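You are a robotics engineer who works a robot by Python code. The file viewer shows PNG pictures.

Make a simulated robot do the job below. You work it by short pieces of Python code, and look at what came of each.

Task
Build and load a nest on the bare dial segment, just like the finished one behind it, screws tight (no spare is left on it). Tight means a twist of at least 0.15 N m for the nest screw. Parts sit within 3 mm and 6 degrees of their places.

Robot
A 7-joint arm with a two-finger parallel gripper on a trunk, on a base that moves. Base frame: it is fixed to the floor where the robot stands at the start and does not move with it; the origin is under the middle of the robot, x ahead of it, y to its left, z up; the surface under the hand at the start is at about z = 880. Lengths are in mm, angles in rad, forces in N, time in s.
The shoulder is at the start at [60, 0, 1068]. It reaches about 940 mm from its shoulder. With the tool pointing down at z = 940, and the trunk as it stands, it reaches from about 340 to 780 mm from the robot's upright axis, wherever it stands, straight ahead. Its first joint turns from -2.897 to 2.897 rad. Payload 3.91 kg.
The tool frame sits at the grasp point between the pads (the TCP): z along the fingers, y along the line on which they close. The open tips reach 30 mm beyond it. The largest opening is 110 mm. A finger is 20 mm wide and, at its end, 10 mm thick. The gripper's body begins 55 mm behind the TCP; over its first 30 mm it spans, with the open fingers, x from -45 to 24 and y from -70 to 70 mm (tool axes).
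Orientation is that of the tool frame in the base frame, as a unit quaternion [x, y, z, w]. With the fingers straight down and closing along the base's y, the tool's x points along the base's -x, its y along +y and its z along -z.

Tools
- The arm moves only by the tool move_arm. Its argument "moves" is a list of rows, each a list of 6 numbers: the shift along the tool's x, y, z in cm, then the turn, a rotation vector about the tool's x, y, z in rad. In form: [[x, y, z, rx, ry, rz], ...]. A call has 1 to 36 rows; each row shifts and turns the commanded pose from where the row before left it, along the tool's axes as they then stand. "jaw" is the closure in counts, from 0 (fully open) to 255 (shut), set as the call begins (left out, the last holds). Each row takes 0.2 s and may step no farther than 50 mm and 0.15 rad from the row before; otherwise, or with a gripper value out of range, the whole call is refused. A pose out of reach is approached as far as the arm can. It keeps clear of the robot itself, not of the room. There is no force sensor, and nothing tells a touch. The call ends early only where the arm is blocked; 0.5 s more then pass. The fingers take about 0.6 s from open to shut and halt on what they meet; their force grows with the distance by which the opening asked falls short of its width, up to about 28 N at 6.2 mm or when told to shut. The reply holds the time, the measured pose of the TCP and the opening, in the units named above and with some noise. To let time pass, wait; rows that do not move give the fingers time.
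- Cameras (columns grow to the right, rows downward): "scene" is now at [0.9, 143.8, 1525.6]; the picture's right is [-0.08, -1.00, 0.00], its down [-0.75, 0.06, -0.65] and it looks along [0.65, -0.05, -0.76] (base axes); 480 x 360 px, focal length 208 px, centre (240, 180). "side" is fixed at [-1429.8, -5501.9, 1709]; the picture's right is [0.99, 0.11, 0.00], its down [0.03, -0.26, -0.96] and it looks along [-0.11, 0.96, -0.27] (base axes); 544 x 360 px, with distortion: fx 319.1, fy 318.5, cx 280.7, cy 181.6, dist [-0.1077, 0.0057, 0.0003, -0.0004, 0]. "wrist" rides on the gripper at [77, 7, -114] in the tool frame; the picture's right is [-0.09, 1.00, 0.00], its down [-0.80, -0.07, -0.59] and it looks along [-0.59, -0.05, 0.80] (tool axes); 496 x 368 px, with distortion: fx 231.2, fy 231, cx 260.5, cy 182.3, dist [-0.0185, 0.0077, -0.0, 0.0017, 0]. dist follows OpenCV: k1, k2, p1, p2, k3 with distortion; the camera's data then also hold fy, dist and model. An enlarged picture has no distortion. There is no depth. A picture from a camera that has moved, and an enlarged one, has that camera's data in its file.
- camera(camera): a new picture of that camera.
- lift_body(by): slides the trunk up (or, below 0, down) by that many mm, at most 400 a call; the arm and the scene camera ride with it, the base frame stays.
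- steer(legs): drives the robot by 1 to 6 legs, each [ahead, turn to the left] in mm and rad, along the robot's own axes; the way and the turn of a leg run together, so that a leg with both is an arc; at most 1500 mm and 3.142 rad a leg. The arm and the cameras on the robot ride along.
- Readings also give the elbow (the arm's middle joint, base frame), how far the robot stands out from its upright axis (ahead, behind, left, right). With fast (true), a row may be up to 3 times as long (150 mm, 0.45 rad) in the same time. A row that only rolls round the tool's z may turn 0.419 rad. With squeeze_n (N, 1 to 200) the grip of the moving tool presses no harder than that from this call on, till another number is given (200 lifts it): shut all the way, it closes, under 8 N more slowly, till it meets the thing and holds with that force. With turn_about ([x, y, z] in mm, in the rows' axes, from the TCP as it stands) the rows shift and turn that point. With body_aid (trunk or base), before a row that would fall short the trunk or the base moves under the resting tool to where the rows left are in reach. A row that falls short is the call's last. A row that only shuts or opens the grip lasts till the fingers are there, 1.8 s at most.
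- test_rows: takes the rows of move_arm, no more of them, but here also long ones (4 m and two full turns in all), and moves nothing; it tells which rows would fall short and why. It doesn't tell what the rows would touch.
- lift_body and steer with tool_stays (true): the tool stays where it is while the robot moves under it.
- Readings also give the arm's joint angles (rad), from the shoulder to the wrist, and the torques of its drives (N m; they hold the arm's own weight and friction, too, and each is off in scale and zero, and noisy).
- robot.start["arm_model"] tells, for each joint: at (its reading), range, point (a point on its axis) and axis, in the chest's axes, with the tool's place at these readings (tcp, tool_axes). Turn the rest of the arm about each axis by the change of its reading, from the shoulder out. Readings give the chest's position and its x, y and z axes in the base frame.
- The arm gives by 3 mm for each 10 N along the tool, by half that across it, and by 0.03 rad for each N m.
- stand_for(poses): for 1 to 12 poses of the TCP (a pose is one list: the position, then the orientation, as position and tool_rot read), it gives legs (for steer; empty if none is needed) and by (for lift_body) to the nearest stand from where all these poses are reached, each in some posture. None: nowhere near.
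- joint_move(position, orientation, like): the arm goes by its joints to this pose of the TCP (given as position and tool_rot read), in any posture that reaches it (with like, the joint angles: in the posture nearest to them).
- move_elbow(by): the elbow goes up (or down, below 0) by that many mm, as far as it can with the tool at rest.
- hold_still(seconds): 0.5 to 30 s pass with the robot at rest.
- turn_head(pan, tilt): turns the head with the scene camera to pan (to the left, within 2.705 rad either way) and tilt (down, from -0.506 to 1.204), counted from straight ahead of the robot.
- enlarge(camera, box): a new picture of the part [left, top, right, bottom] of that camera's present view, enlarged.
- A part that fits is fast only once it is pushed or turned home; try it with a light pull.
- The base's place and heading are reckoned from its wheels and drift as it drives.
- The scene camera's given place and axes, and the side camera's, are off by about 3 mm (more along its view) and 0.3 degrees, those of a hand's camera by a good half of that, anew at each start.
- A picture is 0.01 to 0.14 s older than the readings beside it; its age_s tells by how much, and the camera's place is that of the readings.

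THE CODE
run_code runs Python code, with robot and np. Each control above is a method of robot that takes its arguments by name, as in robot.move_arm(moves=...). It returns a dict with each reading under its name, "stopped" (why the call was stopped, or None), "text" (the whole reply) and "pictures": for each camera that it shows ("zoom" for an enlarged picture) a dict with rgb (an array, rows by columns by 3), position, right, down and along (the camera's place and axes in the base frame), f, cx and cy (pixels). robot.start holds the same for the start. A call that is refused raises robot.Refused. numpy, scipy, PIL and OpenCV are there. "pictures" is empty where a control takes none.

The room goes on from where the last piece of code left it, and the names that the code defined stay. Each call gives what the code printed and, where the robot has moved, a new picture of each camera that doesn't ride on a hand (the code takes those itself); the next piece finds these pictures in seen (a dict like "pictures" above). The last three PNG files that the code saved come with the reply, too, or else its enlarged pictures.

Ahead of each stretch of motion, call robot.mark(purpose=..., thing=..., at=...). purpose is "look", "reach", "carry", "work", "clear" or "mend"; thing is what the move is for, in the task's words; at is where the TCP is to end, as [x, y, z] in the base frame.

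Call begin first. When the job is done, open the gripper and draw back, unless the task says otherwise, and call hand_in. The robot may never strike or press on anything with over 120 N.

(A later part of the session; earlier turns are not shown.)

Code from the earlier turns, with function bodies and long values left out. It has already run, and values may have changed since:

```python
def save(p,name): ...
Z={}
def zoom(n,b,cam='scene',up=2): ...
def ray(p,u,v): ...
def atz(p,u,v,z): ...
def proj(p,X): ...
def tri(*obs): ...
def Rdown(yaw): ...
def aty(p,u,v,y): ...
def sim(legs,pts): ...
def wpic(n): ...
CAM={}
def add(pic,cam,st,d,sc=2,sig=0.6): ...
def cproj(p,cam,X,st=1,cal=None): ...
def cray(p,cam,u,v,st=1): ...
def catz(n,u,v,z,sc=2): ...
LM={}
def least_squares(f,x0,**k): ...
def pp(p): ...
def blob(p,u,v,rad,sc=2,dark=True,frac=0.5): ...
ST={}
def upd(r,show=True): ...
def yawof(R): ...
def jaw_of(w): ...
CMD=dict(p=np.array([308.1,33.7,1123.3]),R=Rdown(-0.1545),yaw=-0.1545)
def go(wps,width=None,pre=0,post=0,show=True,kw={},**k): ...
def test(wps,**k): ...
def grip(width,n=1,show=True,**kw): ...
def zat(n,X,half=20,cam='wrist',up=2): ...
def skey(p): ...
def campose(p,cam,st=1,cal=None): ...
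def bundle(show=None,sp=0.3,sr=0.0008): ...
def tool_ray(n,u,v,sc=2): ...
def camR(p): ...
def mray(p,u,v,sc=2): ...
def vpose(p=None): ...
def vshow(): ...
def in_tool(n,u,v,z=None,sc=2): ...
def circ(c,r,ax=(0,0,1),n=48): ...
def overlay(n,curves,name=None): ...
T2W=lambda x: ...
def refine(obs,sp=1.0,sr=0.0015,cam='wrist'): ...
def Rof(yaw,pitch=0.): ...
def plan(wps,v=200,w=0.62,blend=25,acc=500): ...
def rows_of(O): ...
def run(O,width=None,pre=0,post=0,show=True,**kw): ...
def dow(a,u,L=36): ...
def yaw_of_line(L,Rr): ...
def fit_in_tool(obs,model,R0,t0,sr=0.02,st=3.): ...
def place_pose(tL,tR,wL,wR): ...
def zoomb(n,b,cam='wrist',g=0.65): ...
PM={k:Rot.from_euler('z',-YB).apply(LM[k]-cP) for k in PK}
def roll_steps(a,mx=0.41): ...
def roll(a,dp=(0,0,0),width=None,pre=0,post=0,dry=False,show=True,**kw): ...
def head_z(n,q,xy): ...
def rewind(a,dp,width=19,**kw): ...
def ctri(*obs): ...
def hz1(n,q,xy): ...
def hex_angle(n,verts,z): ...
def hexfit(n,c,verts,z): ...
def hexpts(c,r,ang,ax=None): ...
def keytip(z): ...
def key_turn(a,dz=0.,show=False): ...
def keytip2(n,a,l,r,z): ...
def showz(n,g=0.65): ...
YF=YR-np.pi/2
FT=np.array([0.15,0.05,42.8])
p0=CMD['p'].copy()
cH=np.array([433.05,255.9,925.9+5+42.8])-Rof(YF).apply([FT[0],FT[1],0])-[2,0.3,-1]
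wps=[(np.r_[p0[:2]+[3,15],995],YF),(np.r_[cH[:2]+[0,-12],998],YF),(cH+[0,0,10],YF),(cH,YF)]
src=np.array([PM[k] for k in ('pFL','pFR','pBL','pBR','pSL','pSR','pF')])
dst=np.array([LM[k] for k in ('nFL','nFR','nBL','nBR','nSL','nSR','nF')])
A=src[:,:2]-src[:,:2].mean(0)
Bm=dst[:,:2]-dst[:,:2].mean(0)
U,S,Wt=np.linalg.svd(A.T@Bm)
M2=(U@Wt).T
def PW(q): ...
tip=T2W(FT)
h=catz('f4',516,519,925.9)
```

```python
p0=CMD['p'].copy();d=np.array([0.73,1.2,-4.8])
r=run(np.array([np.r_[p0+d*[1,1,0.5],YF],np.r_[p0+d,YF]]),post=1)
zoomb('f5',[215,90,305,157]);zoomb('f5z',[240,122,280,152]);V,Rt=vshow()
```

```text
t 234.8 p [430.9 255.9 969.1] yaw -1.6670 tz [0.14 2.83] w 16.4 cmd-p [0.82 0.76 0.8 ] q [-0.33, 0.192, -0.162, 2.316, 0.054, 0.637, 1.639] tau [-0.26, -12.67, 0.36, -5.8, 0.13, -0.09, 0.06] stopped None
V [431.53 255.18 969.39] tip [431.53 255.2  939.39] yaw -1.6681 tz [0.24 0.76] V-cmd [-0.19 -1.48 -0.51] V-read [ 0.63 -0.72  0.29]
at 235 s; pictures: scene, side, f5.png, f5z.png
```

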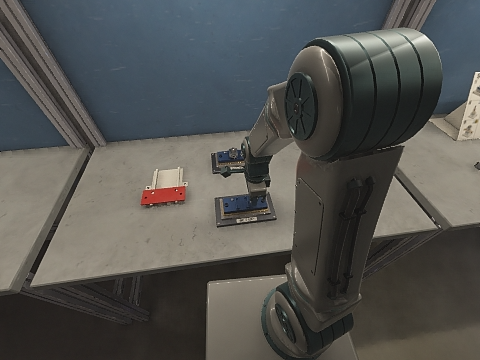

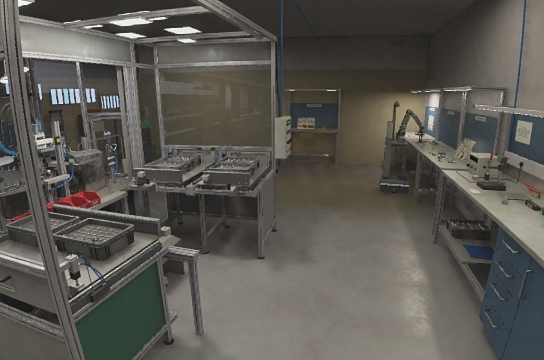

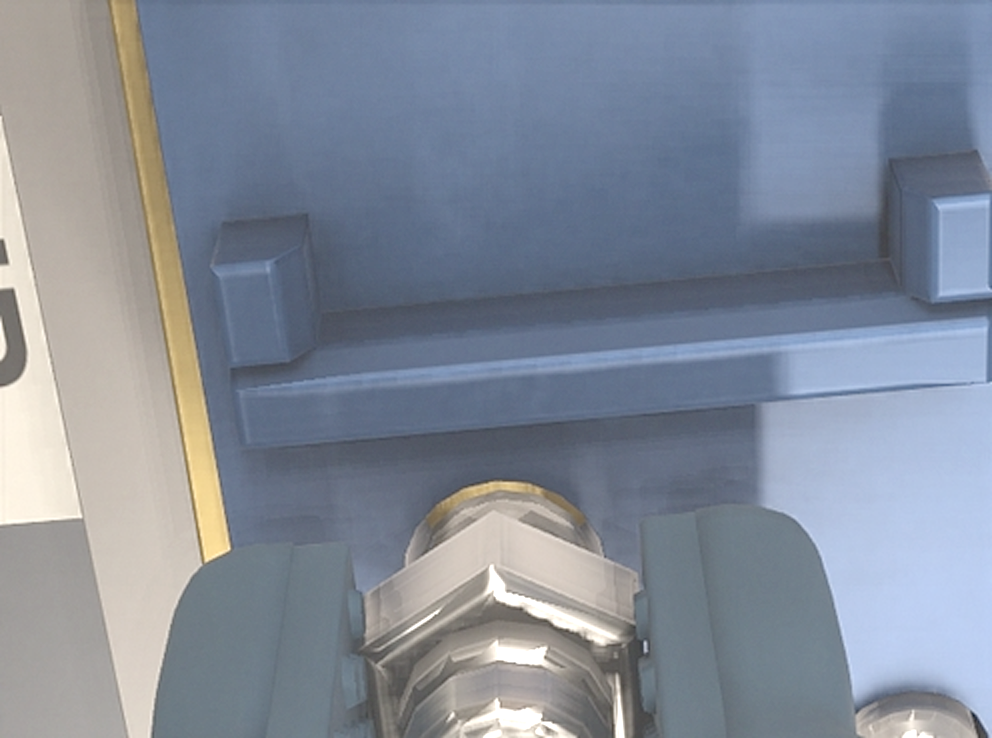

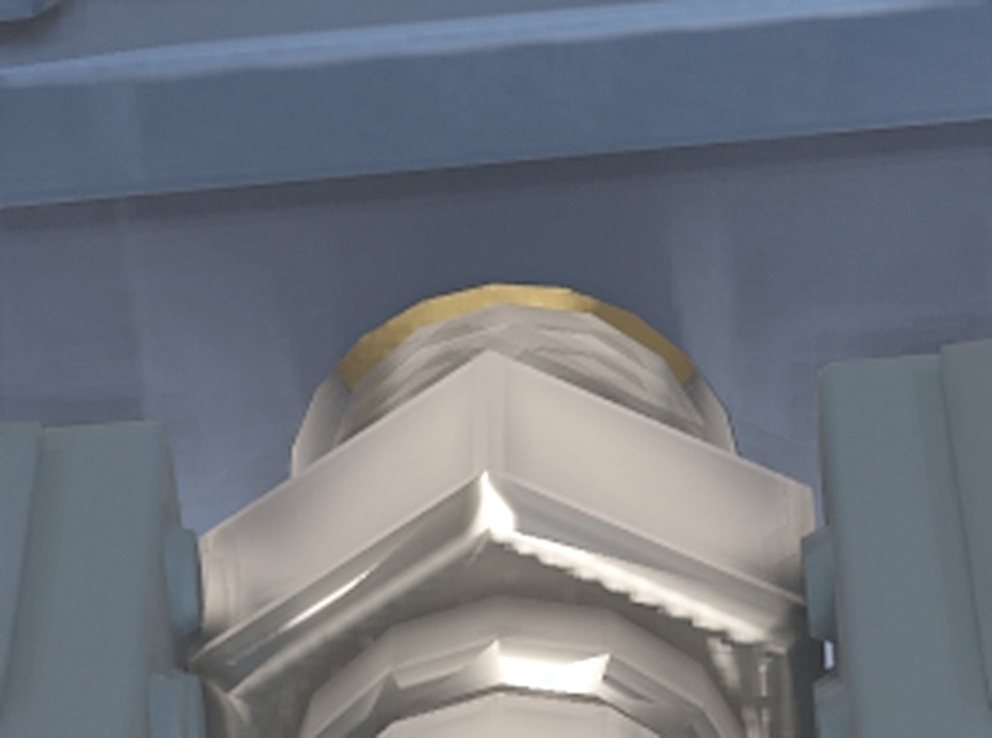

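```python
p0=CMD['p'].copy();pF5=ST['p'].copy()
r=run(np.array([np.r_[p0+[0,0.1,-h],YF] for h in (1.2,2.6,4)]),post=1)
zoomb('f6',[215,90,305,157]);V,Rt=vshow()
```

```text
t 235.7 p [431.8 256.6 964. ] yaw -1.6670 tz [0.14 2.83] w 16.4 cmd-p [-0.08  0.16  1.9 ] q [-0.33, 0.201, -0.162, 2.32, 0.058, 0.625, 1.637] tau [0.25, -12.33, 0.5, -5.69, 0.17, -0.05, -0.01] stopped None
V [434.52 256.12 966.44] tip [434.56 256.16 936.44] yaw -1.6676 tz [1.59 1.21] V-cmd [ 2.8  -0.63  0.54] V-read [ 2.72 -0.48  2.44]
at 236 s; pictures: scene, side, f6.png
```

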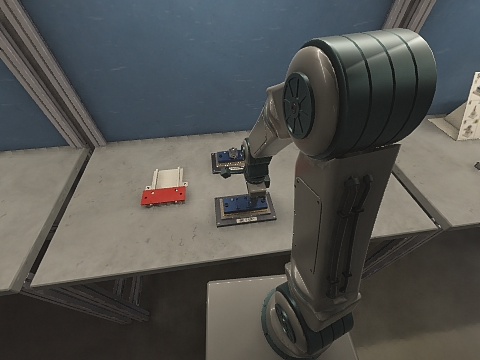

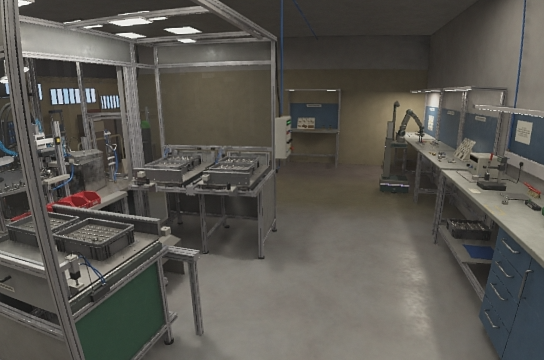

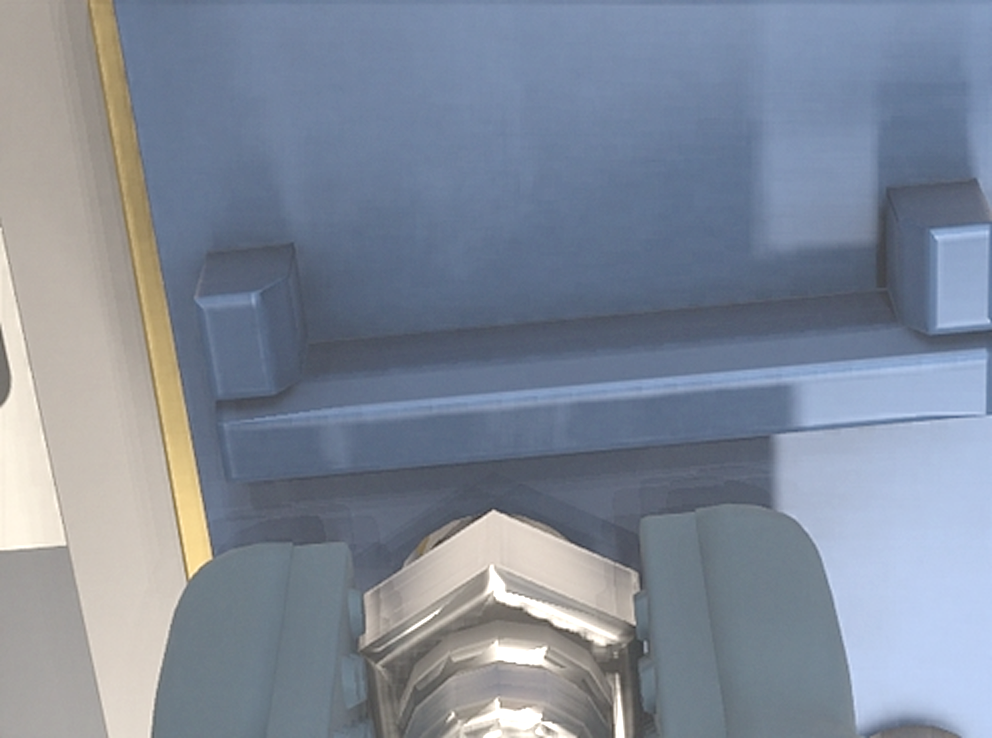

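```python
zoomb('f6b',[215,5,325,87])
for k in ('NkLB','NkLF','NpDL'): print(k,cproj(Z['f6b'],'wrist',LM[k])*2)
```

```text
NkLB [805.12 378.6 ]
NkLF [ 64.34 463.45]
NpDL [726.17 197.67]
at 236 s; pictures: f6b.png
```

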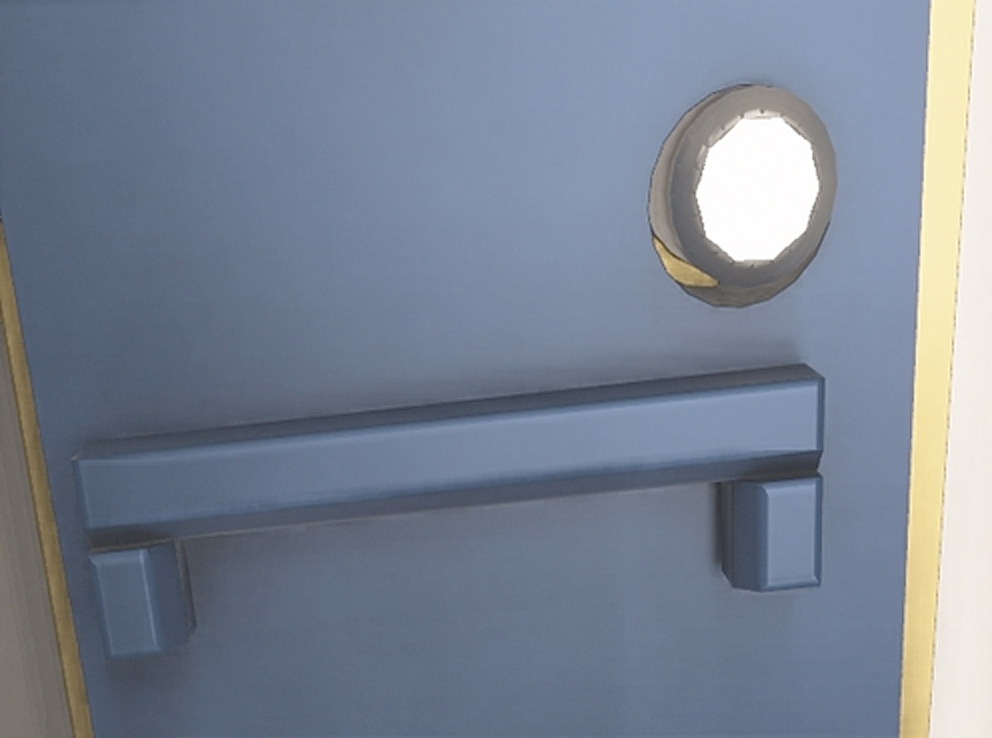

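```python
refine({'f6':{'NkRF':(227,479),'NkRB':(987,413)},'f6b':{'NkLB':(824,378),'NkLF':(74,459),'NpDL':(742,195)}},sp=1.5,sr=0.003)
V,Rt=vshow();print(T2W(FT),T2W([0.15,0.05,32.5]))
```

```text
refine [-0.96 -0.45  1.79] [ 2.86  3.04 -2.85] res [-0.3 -0.8  0.7 -0.3 -0.4  0.1 -0.8  0.9  0.8  0.1]
V [433.89 255.85 964.51] tip [433.98 255.97 934.51] yaw -1.6635 tz [2.85 3.88] V-cmd [ 2.18 -0.9  -1.39] V-read [ 2.09 -0.75  0.51]
[434.08 256.17 921.71] [434.05 256.13 932.01]
at 236 s; pictures: none, as the robot has not moved
```

```python
p0=CMD['p'].copy()
r=run(np.array([np.r_[p0+[-0.5,-0.1,-h],YF] for h in (1.5,3.2,5,6.2,7)]),post=1)
zoomb('f7',[215,90,305,157]);zoomb('f7b',[215,5,325,87]);V,Rt=vshow()
```

```text
t 237.0 p [431.7 255.7 957.7] yaw -1.6670 tz [-1.35  1.48] w 16.4 cmd-p [-0.48  0.96  1.2 ] q [-0.328, 0.218, -0.161, 2.328, 0.063, 0.602, 1.632] tau [0.32, -12.92, 0.49, -5.74, 0.21, -0.03, -0.01] stopped None
V [432.21 254.7  957.58] tip [432.19 254.73 927.58] yaw -1.6669 tz [-0.68  1.12] V-cmd [ 1.   -1.95 -1.32] V-read [ 0.51 -1.   -0.12]
at 237 s; pictures: scene, side, f7.png, f7b.png
```

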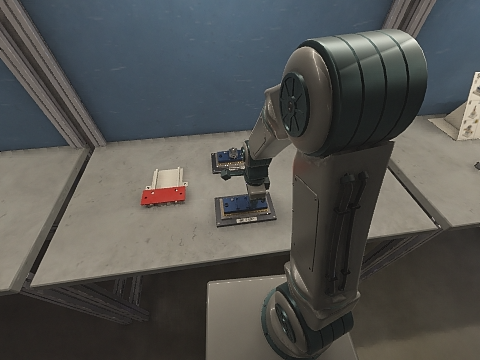

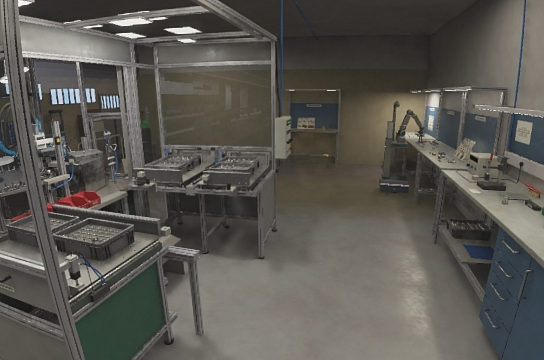

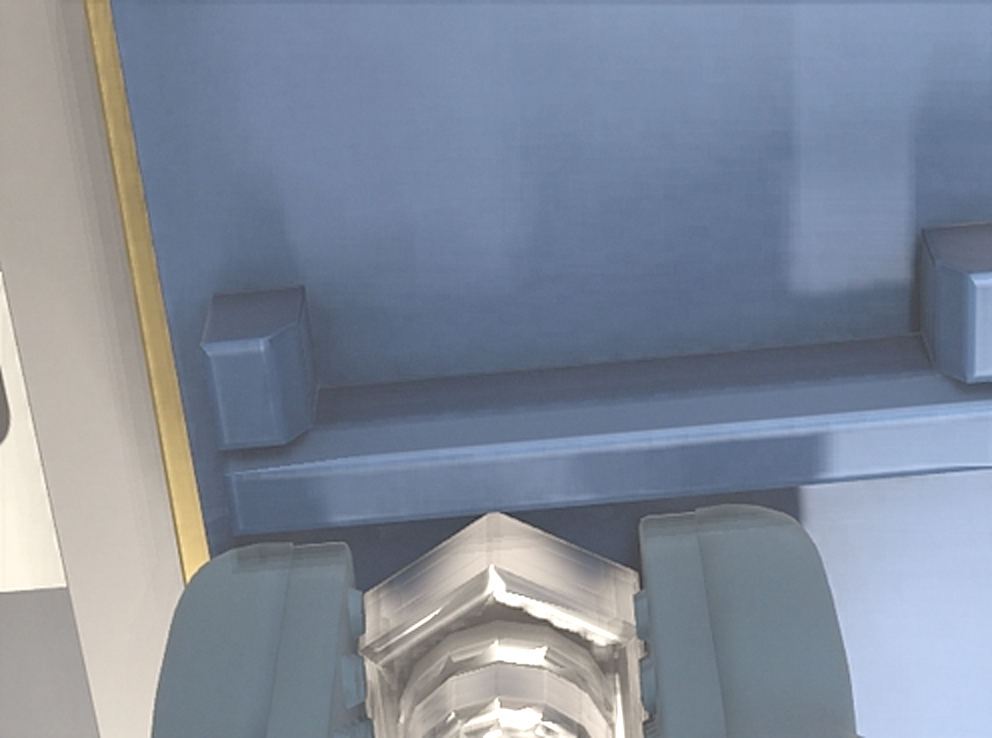

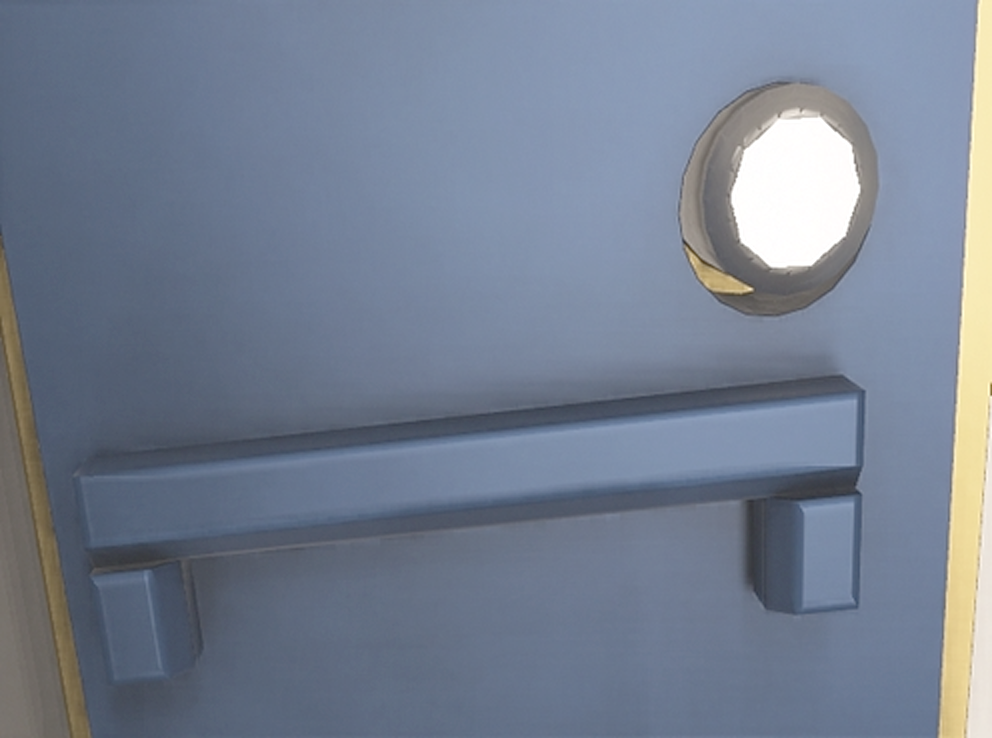

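```python
refine({'f7':{'NkRF':(237,535)},'f7b':{'NkLB':(863,391),'NkLF':(77,475),'NpDL':(778,198)}},sp=1.5,sr=0.003)
V,Rt=vshow();print(T2W(FT),T2W([0.15,0.05,32.5]))
zoomb('f7s',[216.5,186,276.5,231],'scene')
```

```text
refine [-0.16 -0.55 -0.12] [6.88 2.56 0.79] res [-0.3 -1.5  0.6 -0.5 -1.2  1.9  0.9  0.1]
V [432.63 255.92 956.83] tip [432.72 256.15 926.83] yaw -1.6661 tz [3.07 7.42] V-cmd [ 1.41 -0.73 -2.07] V-read [ 0.93  0.22 -0.87]
[432.83 256.39 914.03] [432.79 256.31 924.33]
at 237 s; pictures: f7s.png
```

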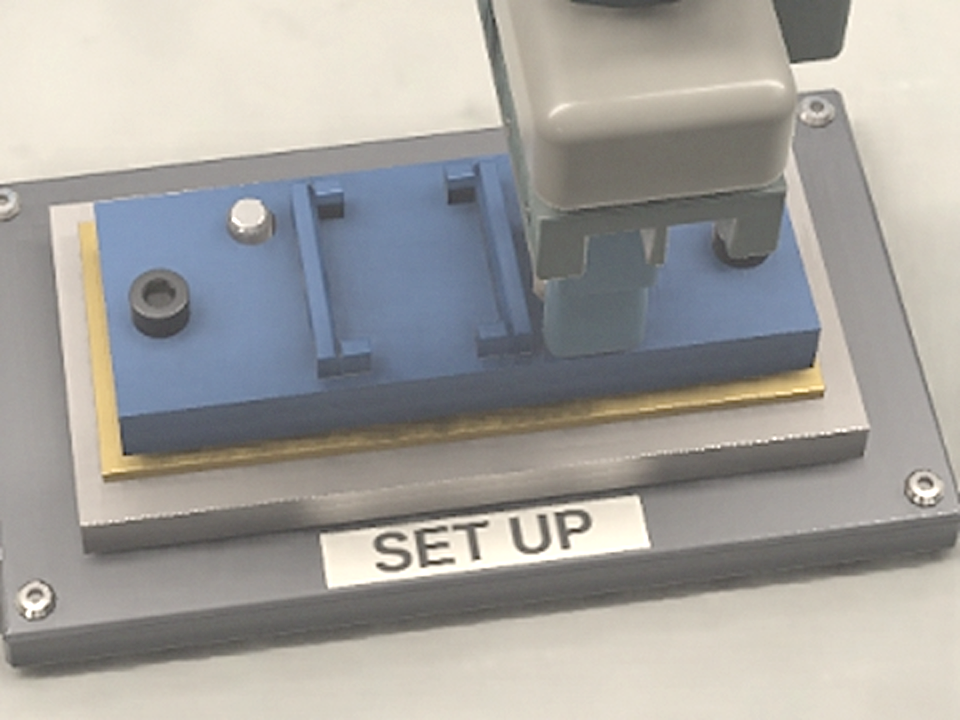

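```python
robot.mark(purpose='work',thing='fitting, pressed home',at=[432.8,256.,956.])
pF7=CMD['p'].copy()
r=run(np.array([np.r_[pF7+[0,0,-h],YF] for h in (2,4)]),post=1)
zoomb('f8',[215,90,305,157]);zoomb('f8b',[215,5,325,87]);V,Rt=vshow()
```

```text
t 237.7 p [431.7 255.6 957.6] yaw -1.6670 tz [0.14 2.83] w 16.4 cmd-p [-0.48  1.06 -2.7 ] q [-0.326, 0.218, -0.159, 2.328, 0.065, 0.599, 1.628] tau [0.18, -7.66, 0.71, -3.87, 0.22, -0.37, 0.01] stopped None
V [432.19 254.67 957.54] tip [432.22 254.75 927.54] yaw -1.6669 tz [0.91 2.6 ] V-cmd [ 0.98 -1.99  2.64] V-read [ 0.49 -0.93 -0.06]
at 238 s; pictures: scene, side, f8.png, f8b.png
```

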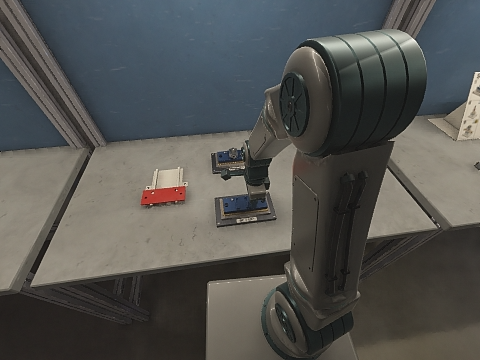

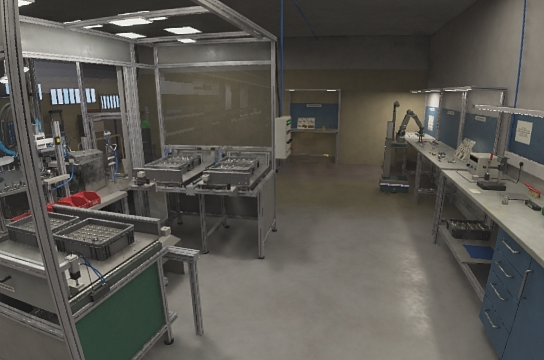

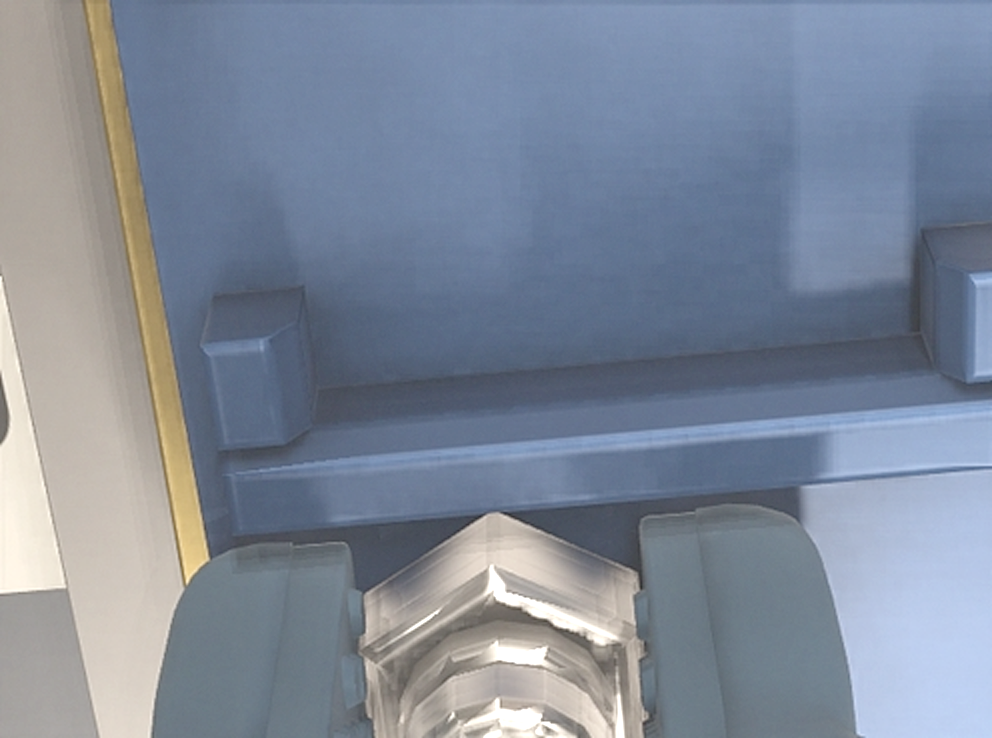

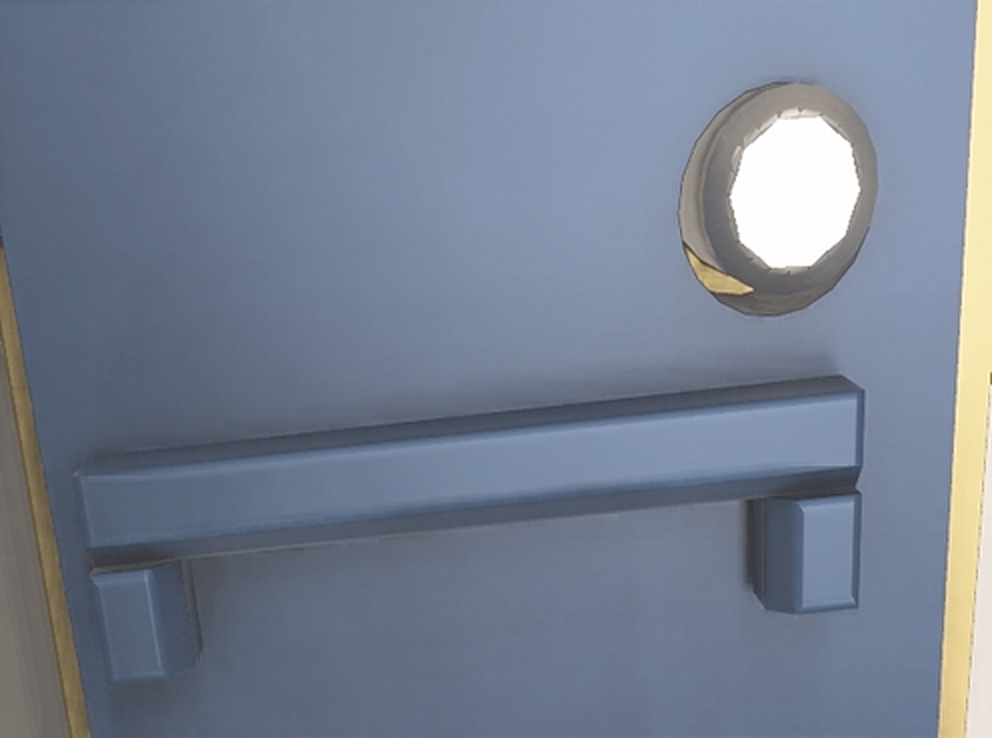

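```python
CAM['w_body']=('wrist',0)
top=((268,356),(631,308),(711,594),(364,638))
for z in (902,903,904,905):
    T=np.array([catz('w_body',*q,z) for q in top]);print(z,T.mean(0),[round(float(np.linalg.norm(T[i]-T[i-1])),2) for i in range(4)])
T=np.array([catz('w_body',*q,904) for q in top]);print(T)
print(np.array([catz('w_body',*q,880) for q in ((304,216),(654,172),(734,456))]))
e=(T[3]-T[0]+T[2]-T[1]);print('port axis',np.arctan2(e[1],e[0]));e=(T[0]-T[1]+T[3]-T[2]);print(np.arctan2(e[1],e[0])-np.pi/2)
zat('b_s',T.mean(0),30,'scene')
```

```text
902 [ 494.08 -265.17  902.  ] [33.86, 33.92, 33.83, 33.94]
903 [ 493.31 -264.89  903.  ] [33.76, 33.82, 33.73, 33.83]
904 [ 492.55 -264.61  904.  ] [33.66, 33.72, 33.62, 33.73]
905 [ 491.79 -264.34  905.  ] [33.56, 33.62, 33.52, 33.63]
[[ 477.   -282.41  904.  ]
 [ 474.52 -248.78  904.  ]
 [ 508.08 -246.81  904.  ]
 [ 510.6  -280.45  904.  ]]
[[ 478.17 -283.43  880.  ]
 [ 476.03 -249.5   880.  ]
 [ 510.24 -247.18  880.  ]]
port axis 0.058352710717475546
-3.067338589345769
at 238 s; pictures: b_s.png
```

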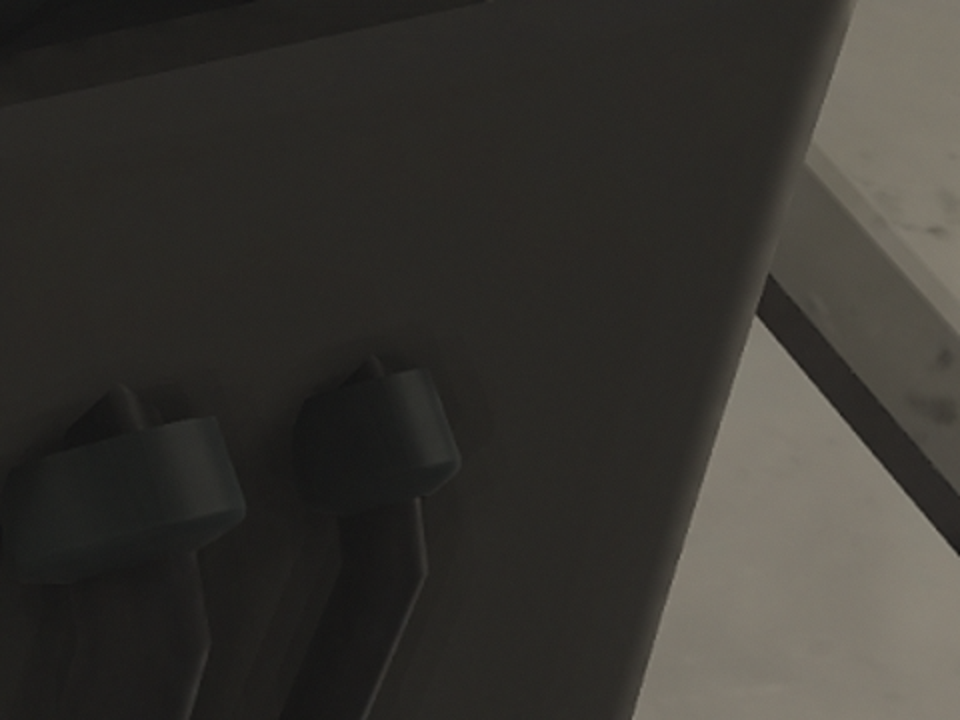

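```python
YB=0.066
cB=np.array([494-2.,-265.,953.])
wps=[(np.array([435,240,992.]),YF+0.05),(cB+[-3,20,35],YB),(cB,YB)]
robot.mark(purpose='clear',thing='fitting',at=[431.2,256.7,985.])
r=run(np.array([np.r_[pF7,YF]]),show=False)
r=grip(26,2,show=False)
r=go([(pF7+[0,0,26],YF)],v=90)
zoomb('f9',[215,90,305,157])
print(test(wps))
```

```text
t 240.1 p [432.2 256.7 983.5] yaw -1.6670 tz [-1.35  1.48] w 26.0 cmd-p [-0.98 -0.04  1.4 ] q [-0.335, 0.159, -0.168, 2.3, 0.044, 0.686, 1.649] tau [0.94, -12.49, 0.3, -6.62, -0.02, 0.06, -0.01] stopped None
every row is in reach
None
at 240 s; pictures: scene, side, f9.png
```

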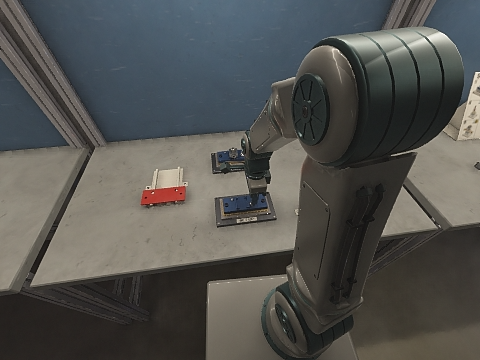

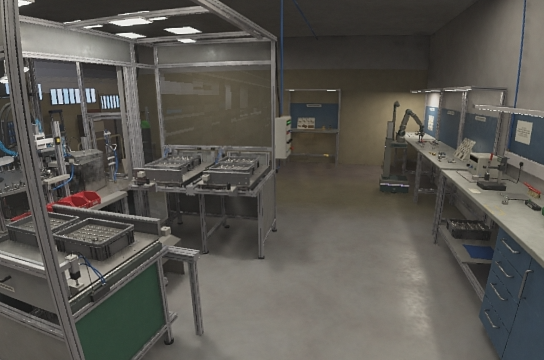

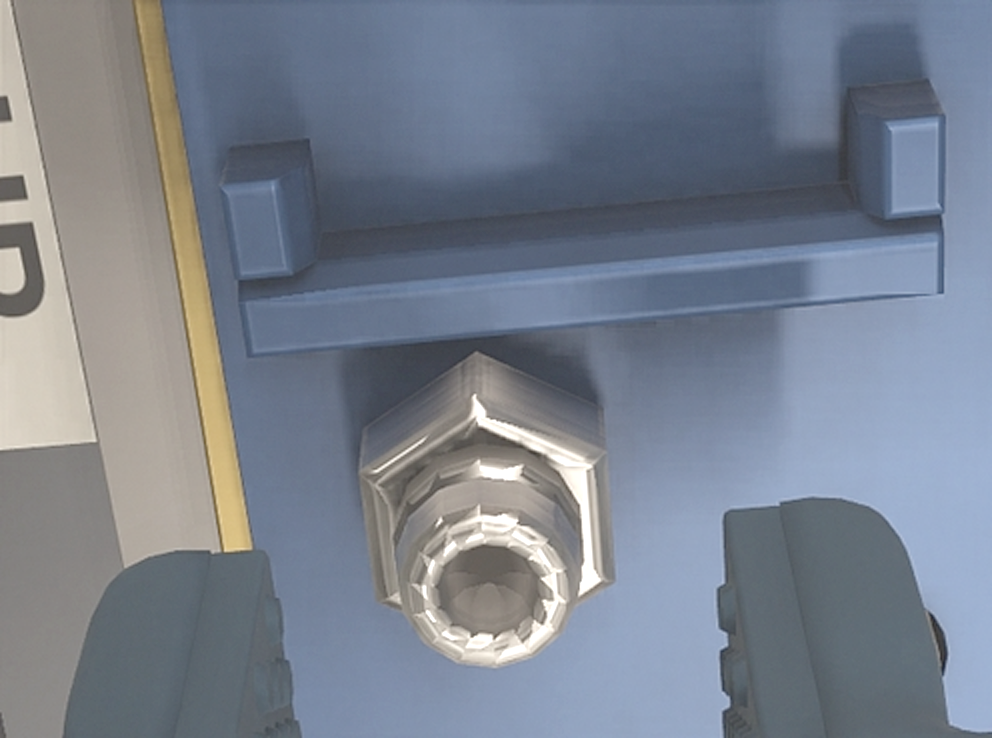

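```python
robot.mark(purpose='reach',thing='valve body',at=[492.,-265.,922.])
r=go(wps,width=56,post=1)
wpic('b0w');zoomb('b0',[205,95,315,177]);V,Rt=vshow()
zoomb('nest_s',[216.5,186,276.5,231],'scene')
```

```text
t 244.1 p [ 493.4 -266.2  951.2] yaw 0.0660 tz [-0.07  2.  ] w 56.5 cmd-p [-1.4  1.2  1.8] q [0.737, 0.908, -0.016, 1.108, 0.014, 1.126, -0.972] tau [0.17, -27.82, 0.5, -8.06, 0.03, -0.06, 0.08] stopped None
V [ 494.81 -265.17  951.31] tip [ 494.87 -265.14  921.31] yaw 0.0657 tz [2.04 1.15] V-cmd [ 2.81 -0.17 -1.69] V-read [1.41 1.03 0.11]
at 244 s; pictures: scene, side, b0w.png, b0.png, nest_s.png
```

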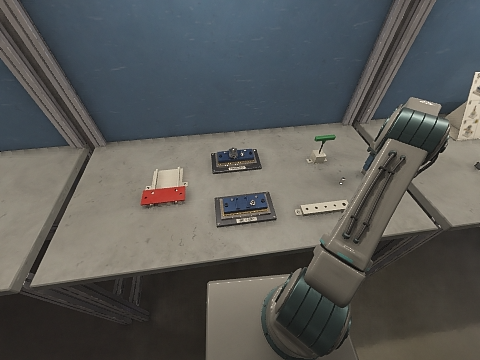

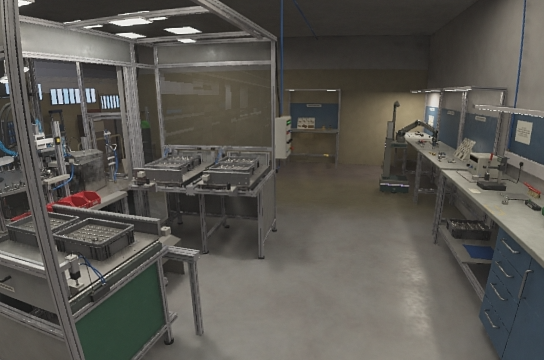

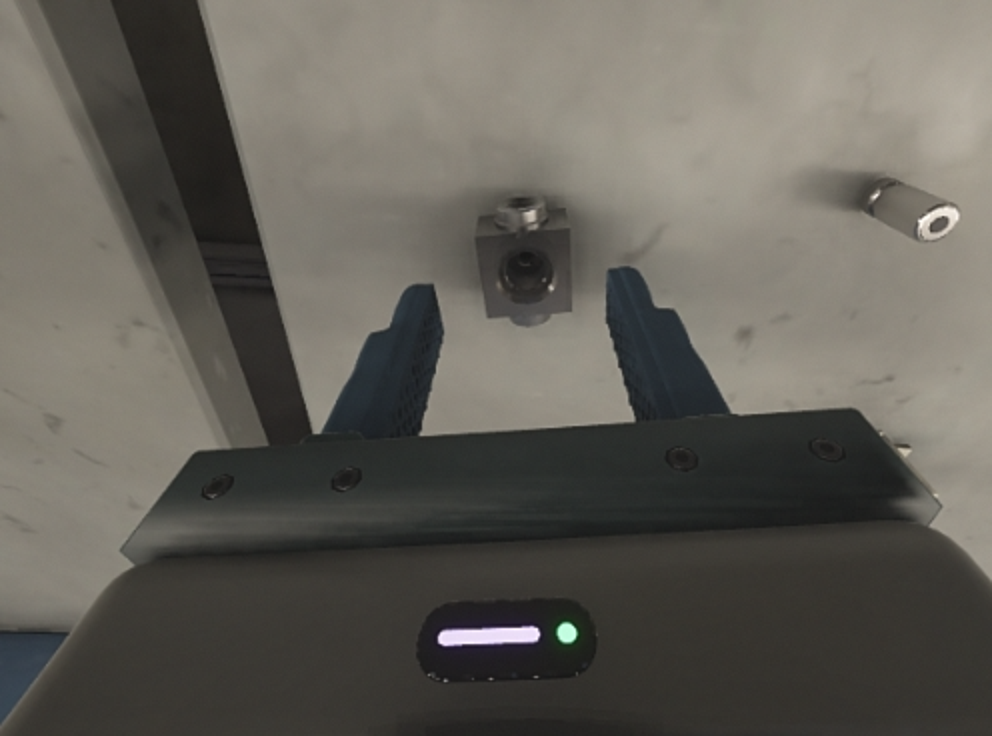

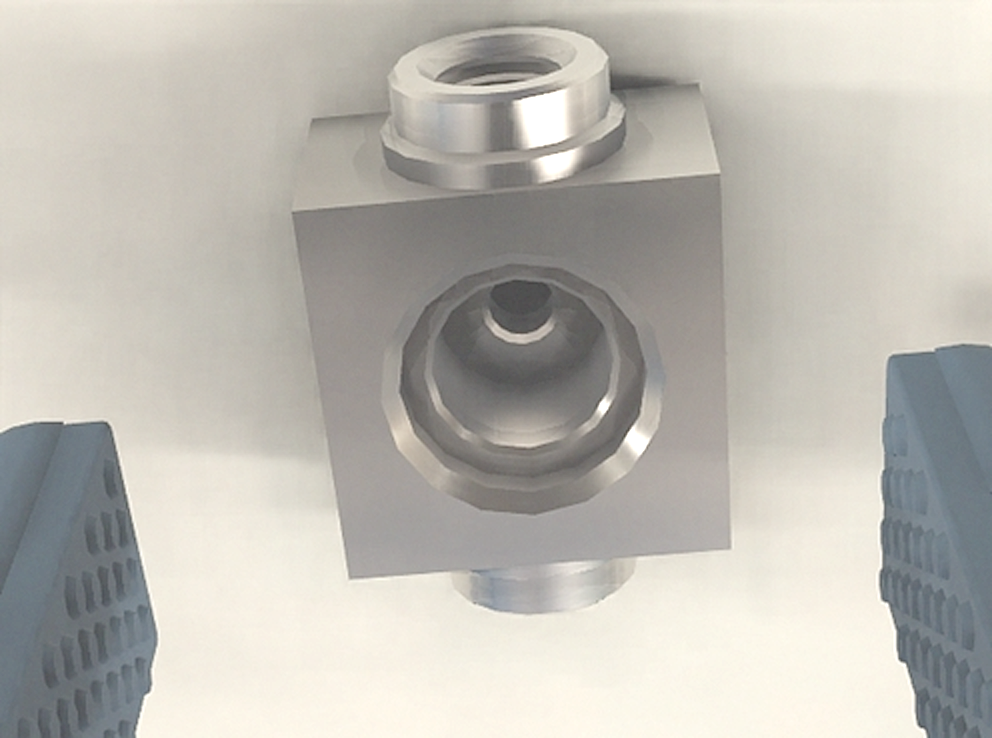

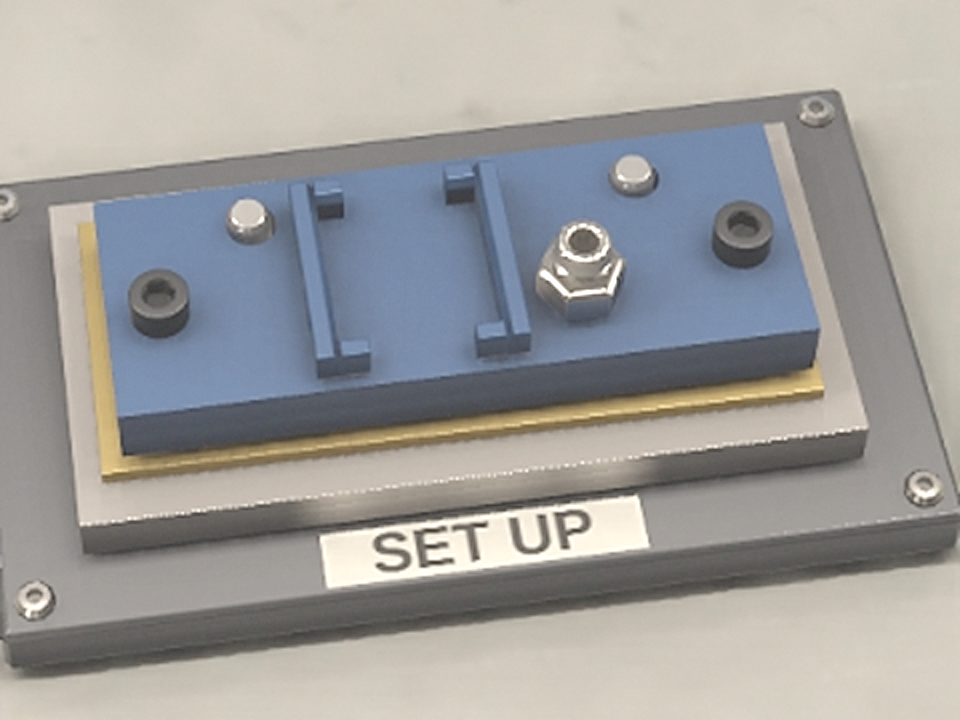

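```python
top0=((293,212),(720,174),(731,548),(350,579))
for z in (902,903,904):
    T=np.array([catz('b0',*q,z) for q in top0]);print(z,T.mean(0),[round(float(np.linalg.norm(T[i]-T[i-1])),2) for i in range(4)])
T=np.array([catz('b0',*q,903) for q in top0]);print(T)
for z in (879,880,881): print(np.array([catz('b0',*q,z) for q in ((313,119),(699,83))]))
e=(T[3]-T[0]+T[2]-T[1]);print('port axis',np.arctan2(e[1],e[0]));e=(T[1]-T[0]+T[2]-T[3]);print(np.arctan2(e[1],e[0])-np.pi/2)
print([ctri(('b0',a),('w_body',b)) for a,b in zip(top0,top)])
```

```text
902 [ 494.56 -263.68  902.  ] [34.1, 34.06, 34.02, 34.1]
903 [ 494.09 -263.68  903.  ] [33.88, 33.85, 33.81, 33.88]
904 [ 493.61 -263.68  904.  ] [33.67, 33.64, 33.6, 33.67]
[[ 478.33 -281.71  903.  ]
 [ 476.07 -247.93  903.  ]
 [ 509.8  -245.64  903.  ]
 [ 512.14 -279.44  903.  ]]
[[ 478.99 -281.89  879.  ]
 [ 476.63 -247.68  879.  ]]
[[ 478.66 -281.79  880.  ]
 [ 476.31 -247.77  880.  ]]
[[ 478.32 -281.69  881.  ]
 [ 475.99 -247.86  881.  ]]
port axis 0.0672976492917118
0.06800151158743106
[array([ 477.85, -282.16,  903.33]), array([ 475.32, -248.46,  903.67]), array([ 507.82, -246.27,  905.25]), array([ 510.17, -279.65,  905.32])]
at 244 s; pictures: none, as the robot has not moved
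```

```python
YB=0.068
p0=CMD['p'].copy();cG=p0+[-0.2,1.5,-28.5]
r=go([(cG+[0,0,14],YB),(cG,YB)],width=44,v=70)
zoomb('b1',[205,100,315,182]);V,Rt=vshow()
```

```text
t 245.0 p [ 492.9 -264.3  922.3] yaw 0.0640 tz [2.   0.06] w 43.9 cmd-p [-1.1  0.8  2.2] q [0.735, 0.935, -0.014, 1.138, 0.014, 1.066, -0.97] tau [0.04, -28.05, 0.73, -7.8, 0.01, -0.07, 0.07] stopped None
V [ 494.9  -263.61  923.13] tip [ 494.93 -263.62  893.13] yaw 0.0674 tz [ 1.03 -0.3 ] V-cmd [ 3.1  -0.11 -1.37] V-read [2.   0.69 0.83]
at 245 s; pictures: scene, side, b1.png
```

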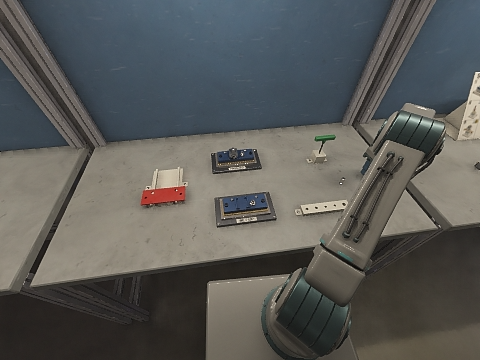

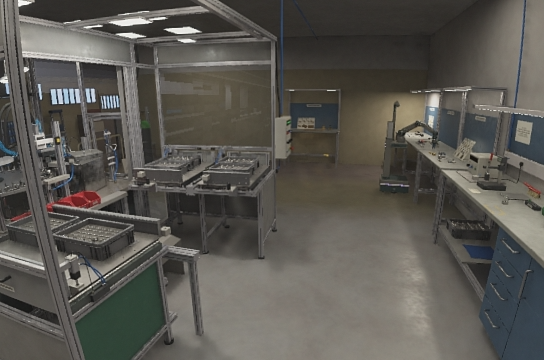

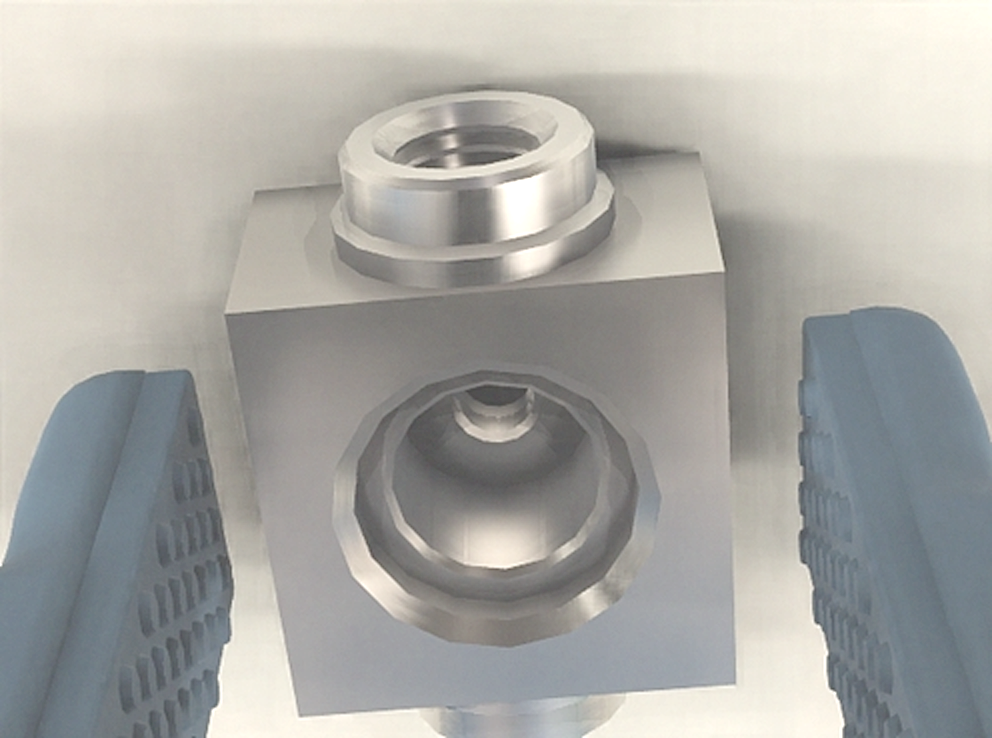

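```python
r=grip(0,1,squeeze_n=24)
zoomb('b2',[205,100,315,182])
if 31<r['width']<36:
    robot.mark(purpose='carry',thing='valve body into the nest pocket',at=[442.4,292.,969.])
    p0=CMD['p'].copy()
    r=go([(p0+[0,0,20],YB)],v=50)
    zoomb('b3',[205,100,315,182]);V,Rt=vshow()
```

```text
t 246.0 p [ 492.4 -264.2  922.5] yaw 0.0640 tz [1.94 2.06] w 34.0 cmd-p [-0.6  0.7  2. ] q [0.737, 0.934, -0.014, 1.14, 0.014, 1.066, -0.97] tau [1.03, -27.62, 0.83, -7.46, 0.01, 0.05, 0.0] stopped None
t 247.0 p [ 492.5 -263.1  941.3] yaw 0.0640 tz [1.94 2.06] w 34.0 cmd-p [-0.7 -0.4  3.2] q [0.737, 0.911, -0.014, 1.126, 0.014, 1.103, -0.97] tau [0.61, -28.19, 0.84, -8.97, 0.08, 0.14, 0.02] stopped None
V [ 495.04 -263.83  940.33] tip [ 495.11 -263.82  910.33] yaw 0.0646 tz [2.31 0.51] V-cmd [ 3.24 -0.33 -4.17] V-read [ 2.54 -0.73 -0.97]
at 247 s; pictures: scene, side, b2.png, b3.png
```

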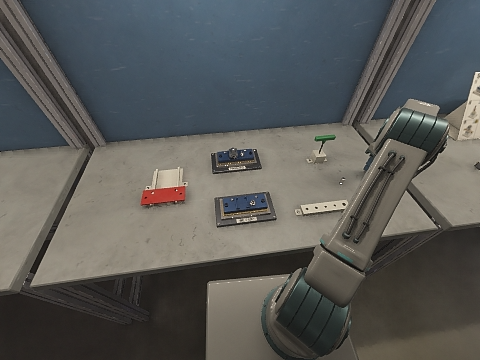

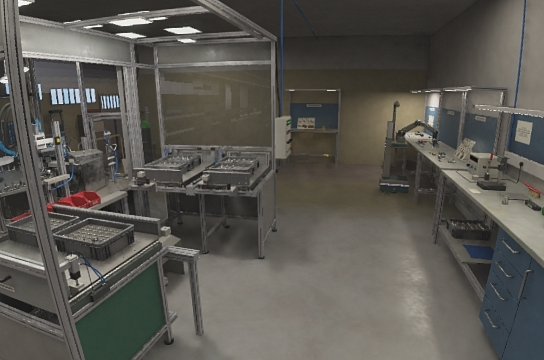

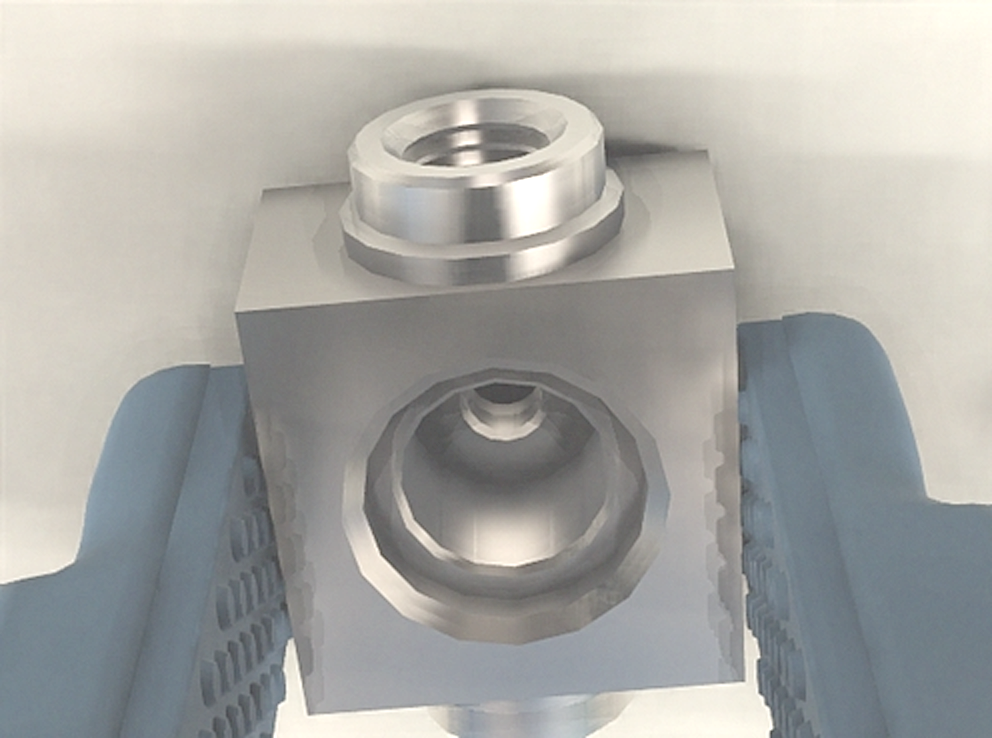

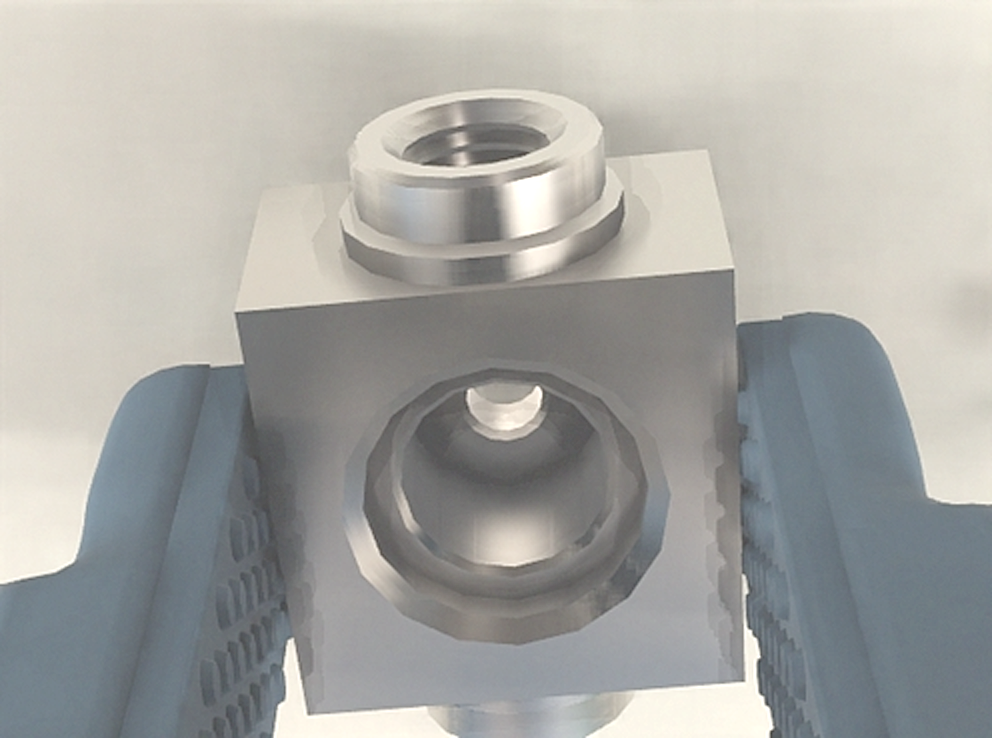

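```python
tb=((236,313),(733,268),(744,681),(308,715))
for z in (20,20.5,21):
    T=np.array([in_tool('b3',*q,z) for q in tb]);print(z,T.mean(0),[round(float(np.linalg.norm(T[i]-T[i-1])),2) for i in range(4)])
BT=np.array([in_tool('b3',*q,20.5) for q in tb]);print(BT)
print(np.array([in_tool('b3',*q,43) for q in ((263,189),(708,150))]))
PK=np.mean([LM[k] for k in ('NkRB','NkRF','NkLB','NkLF')],0);print(PK)
e=LM['nBL']-LM['nBR']+LM['nFL']-LM['nFR'];YP=np.arctan2(e[1],e[0])-np.pi/2;print(YP)
bc=BT.mean(0)
cP=np.r_[PK[:2],981.5]-Rof(YP).apply([bc[0],bc[1],0])-[2,-0.3,-1.2]
p0=CMD['p'].copy()
wps=[(np.r_[p0[:2]+[-3,25],995],YB),(np.r_[cP[:2]+[0,-10],1006],YP),(cP+[0,0,10],YP),(cP,YP)]
r=go(wps,v=220,post=1)
wpic('b4w');zoomb('b4',[195,70,325,167]);V,Rt=vshow()
for k in ('NkRB','NkRF','NkLB','NkLF','nF'): print(k,cproj(Z['b4'],'wrist',LM[k])*2)
```

```text
20 [ 1.45 -0.04 20.  ] [33.85, 33.83, 33.91, 33.86]
20.5 [ 1.17 -0.06 20.5 ] [33.98, 33.95, 34.04, 33.99]
21 [ 0.88 -0.09 21.  ] [34.11, 34.08, 34.17, 34.12]
[[ 18.05 -17.06  20.5 ]
 [ 18.29  16.89  20.5 ]
 [-15.74  16.95  20.5 ]
 [-15.93 -17.04  20.5 ]]
[[ 18.05 -17.29  43.  ]
 [ 18.08  17.01  43.  ]]
[444.26 292.17 933.67]
-0.09039497835973132
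t 250.8 p [442.4 292.8 981.3] yaw -0.0860 tz [ 2.   -0.09] w 34.0 cmd-p [ 1.03 -0.37  1.4 ] q [-0.103, 0.194, 0.195, 2.264, -0.061, 0.688, 0.272] tau [-0.47, -12.87, 1.13, -7.15, -0.02, 0.13, 0.09] stopped None
V [445.27 293.28 981.99] tip [445.35 293.25 951.99] yaw -0.0881 tz [ 2.88 -1.04] V-cmd [ 1.84  0.85 -0.71] V-read [2.87 0.48 0.69]
NkRB [300.43 728.84]
NkRF [224.79 312.32]
NkLB [726.56 697.62]
NkLF [719.32 267.31]
nF [121.51 442.55]
at 251 s; pictures: scene, side, b4w.png, b4.png
```

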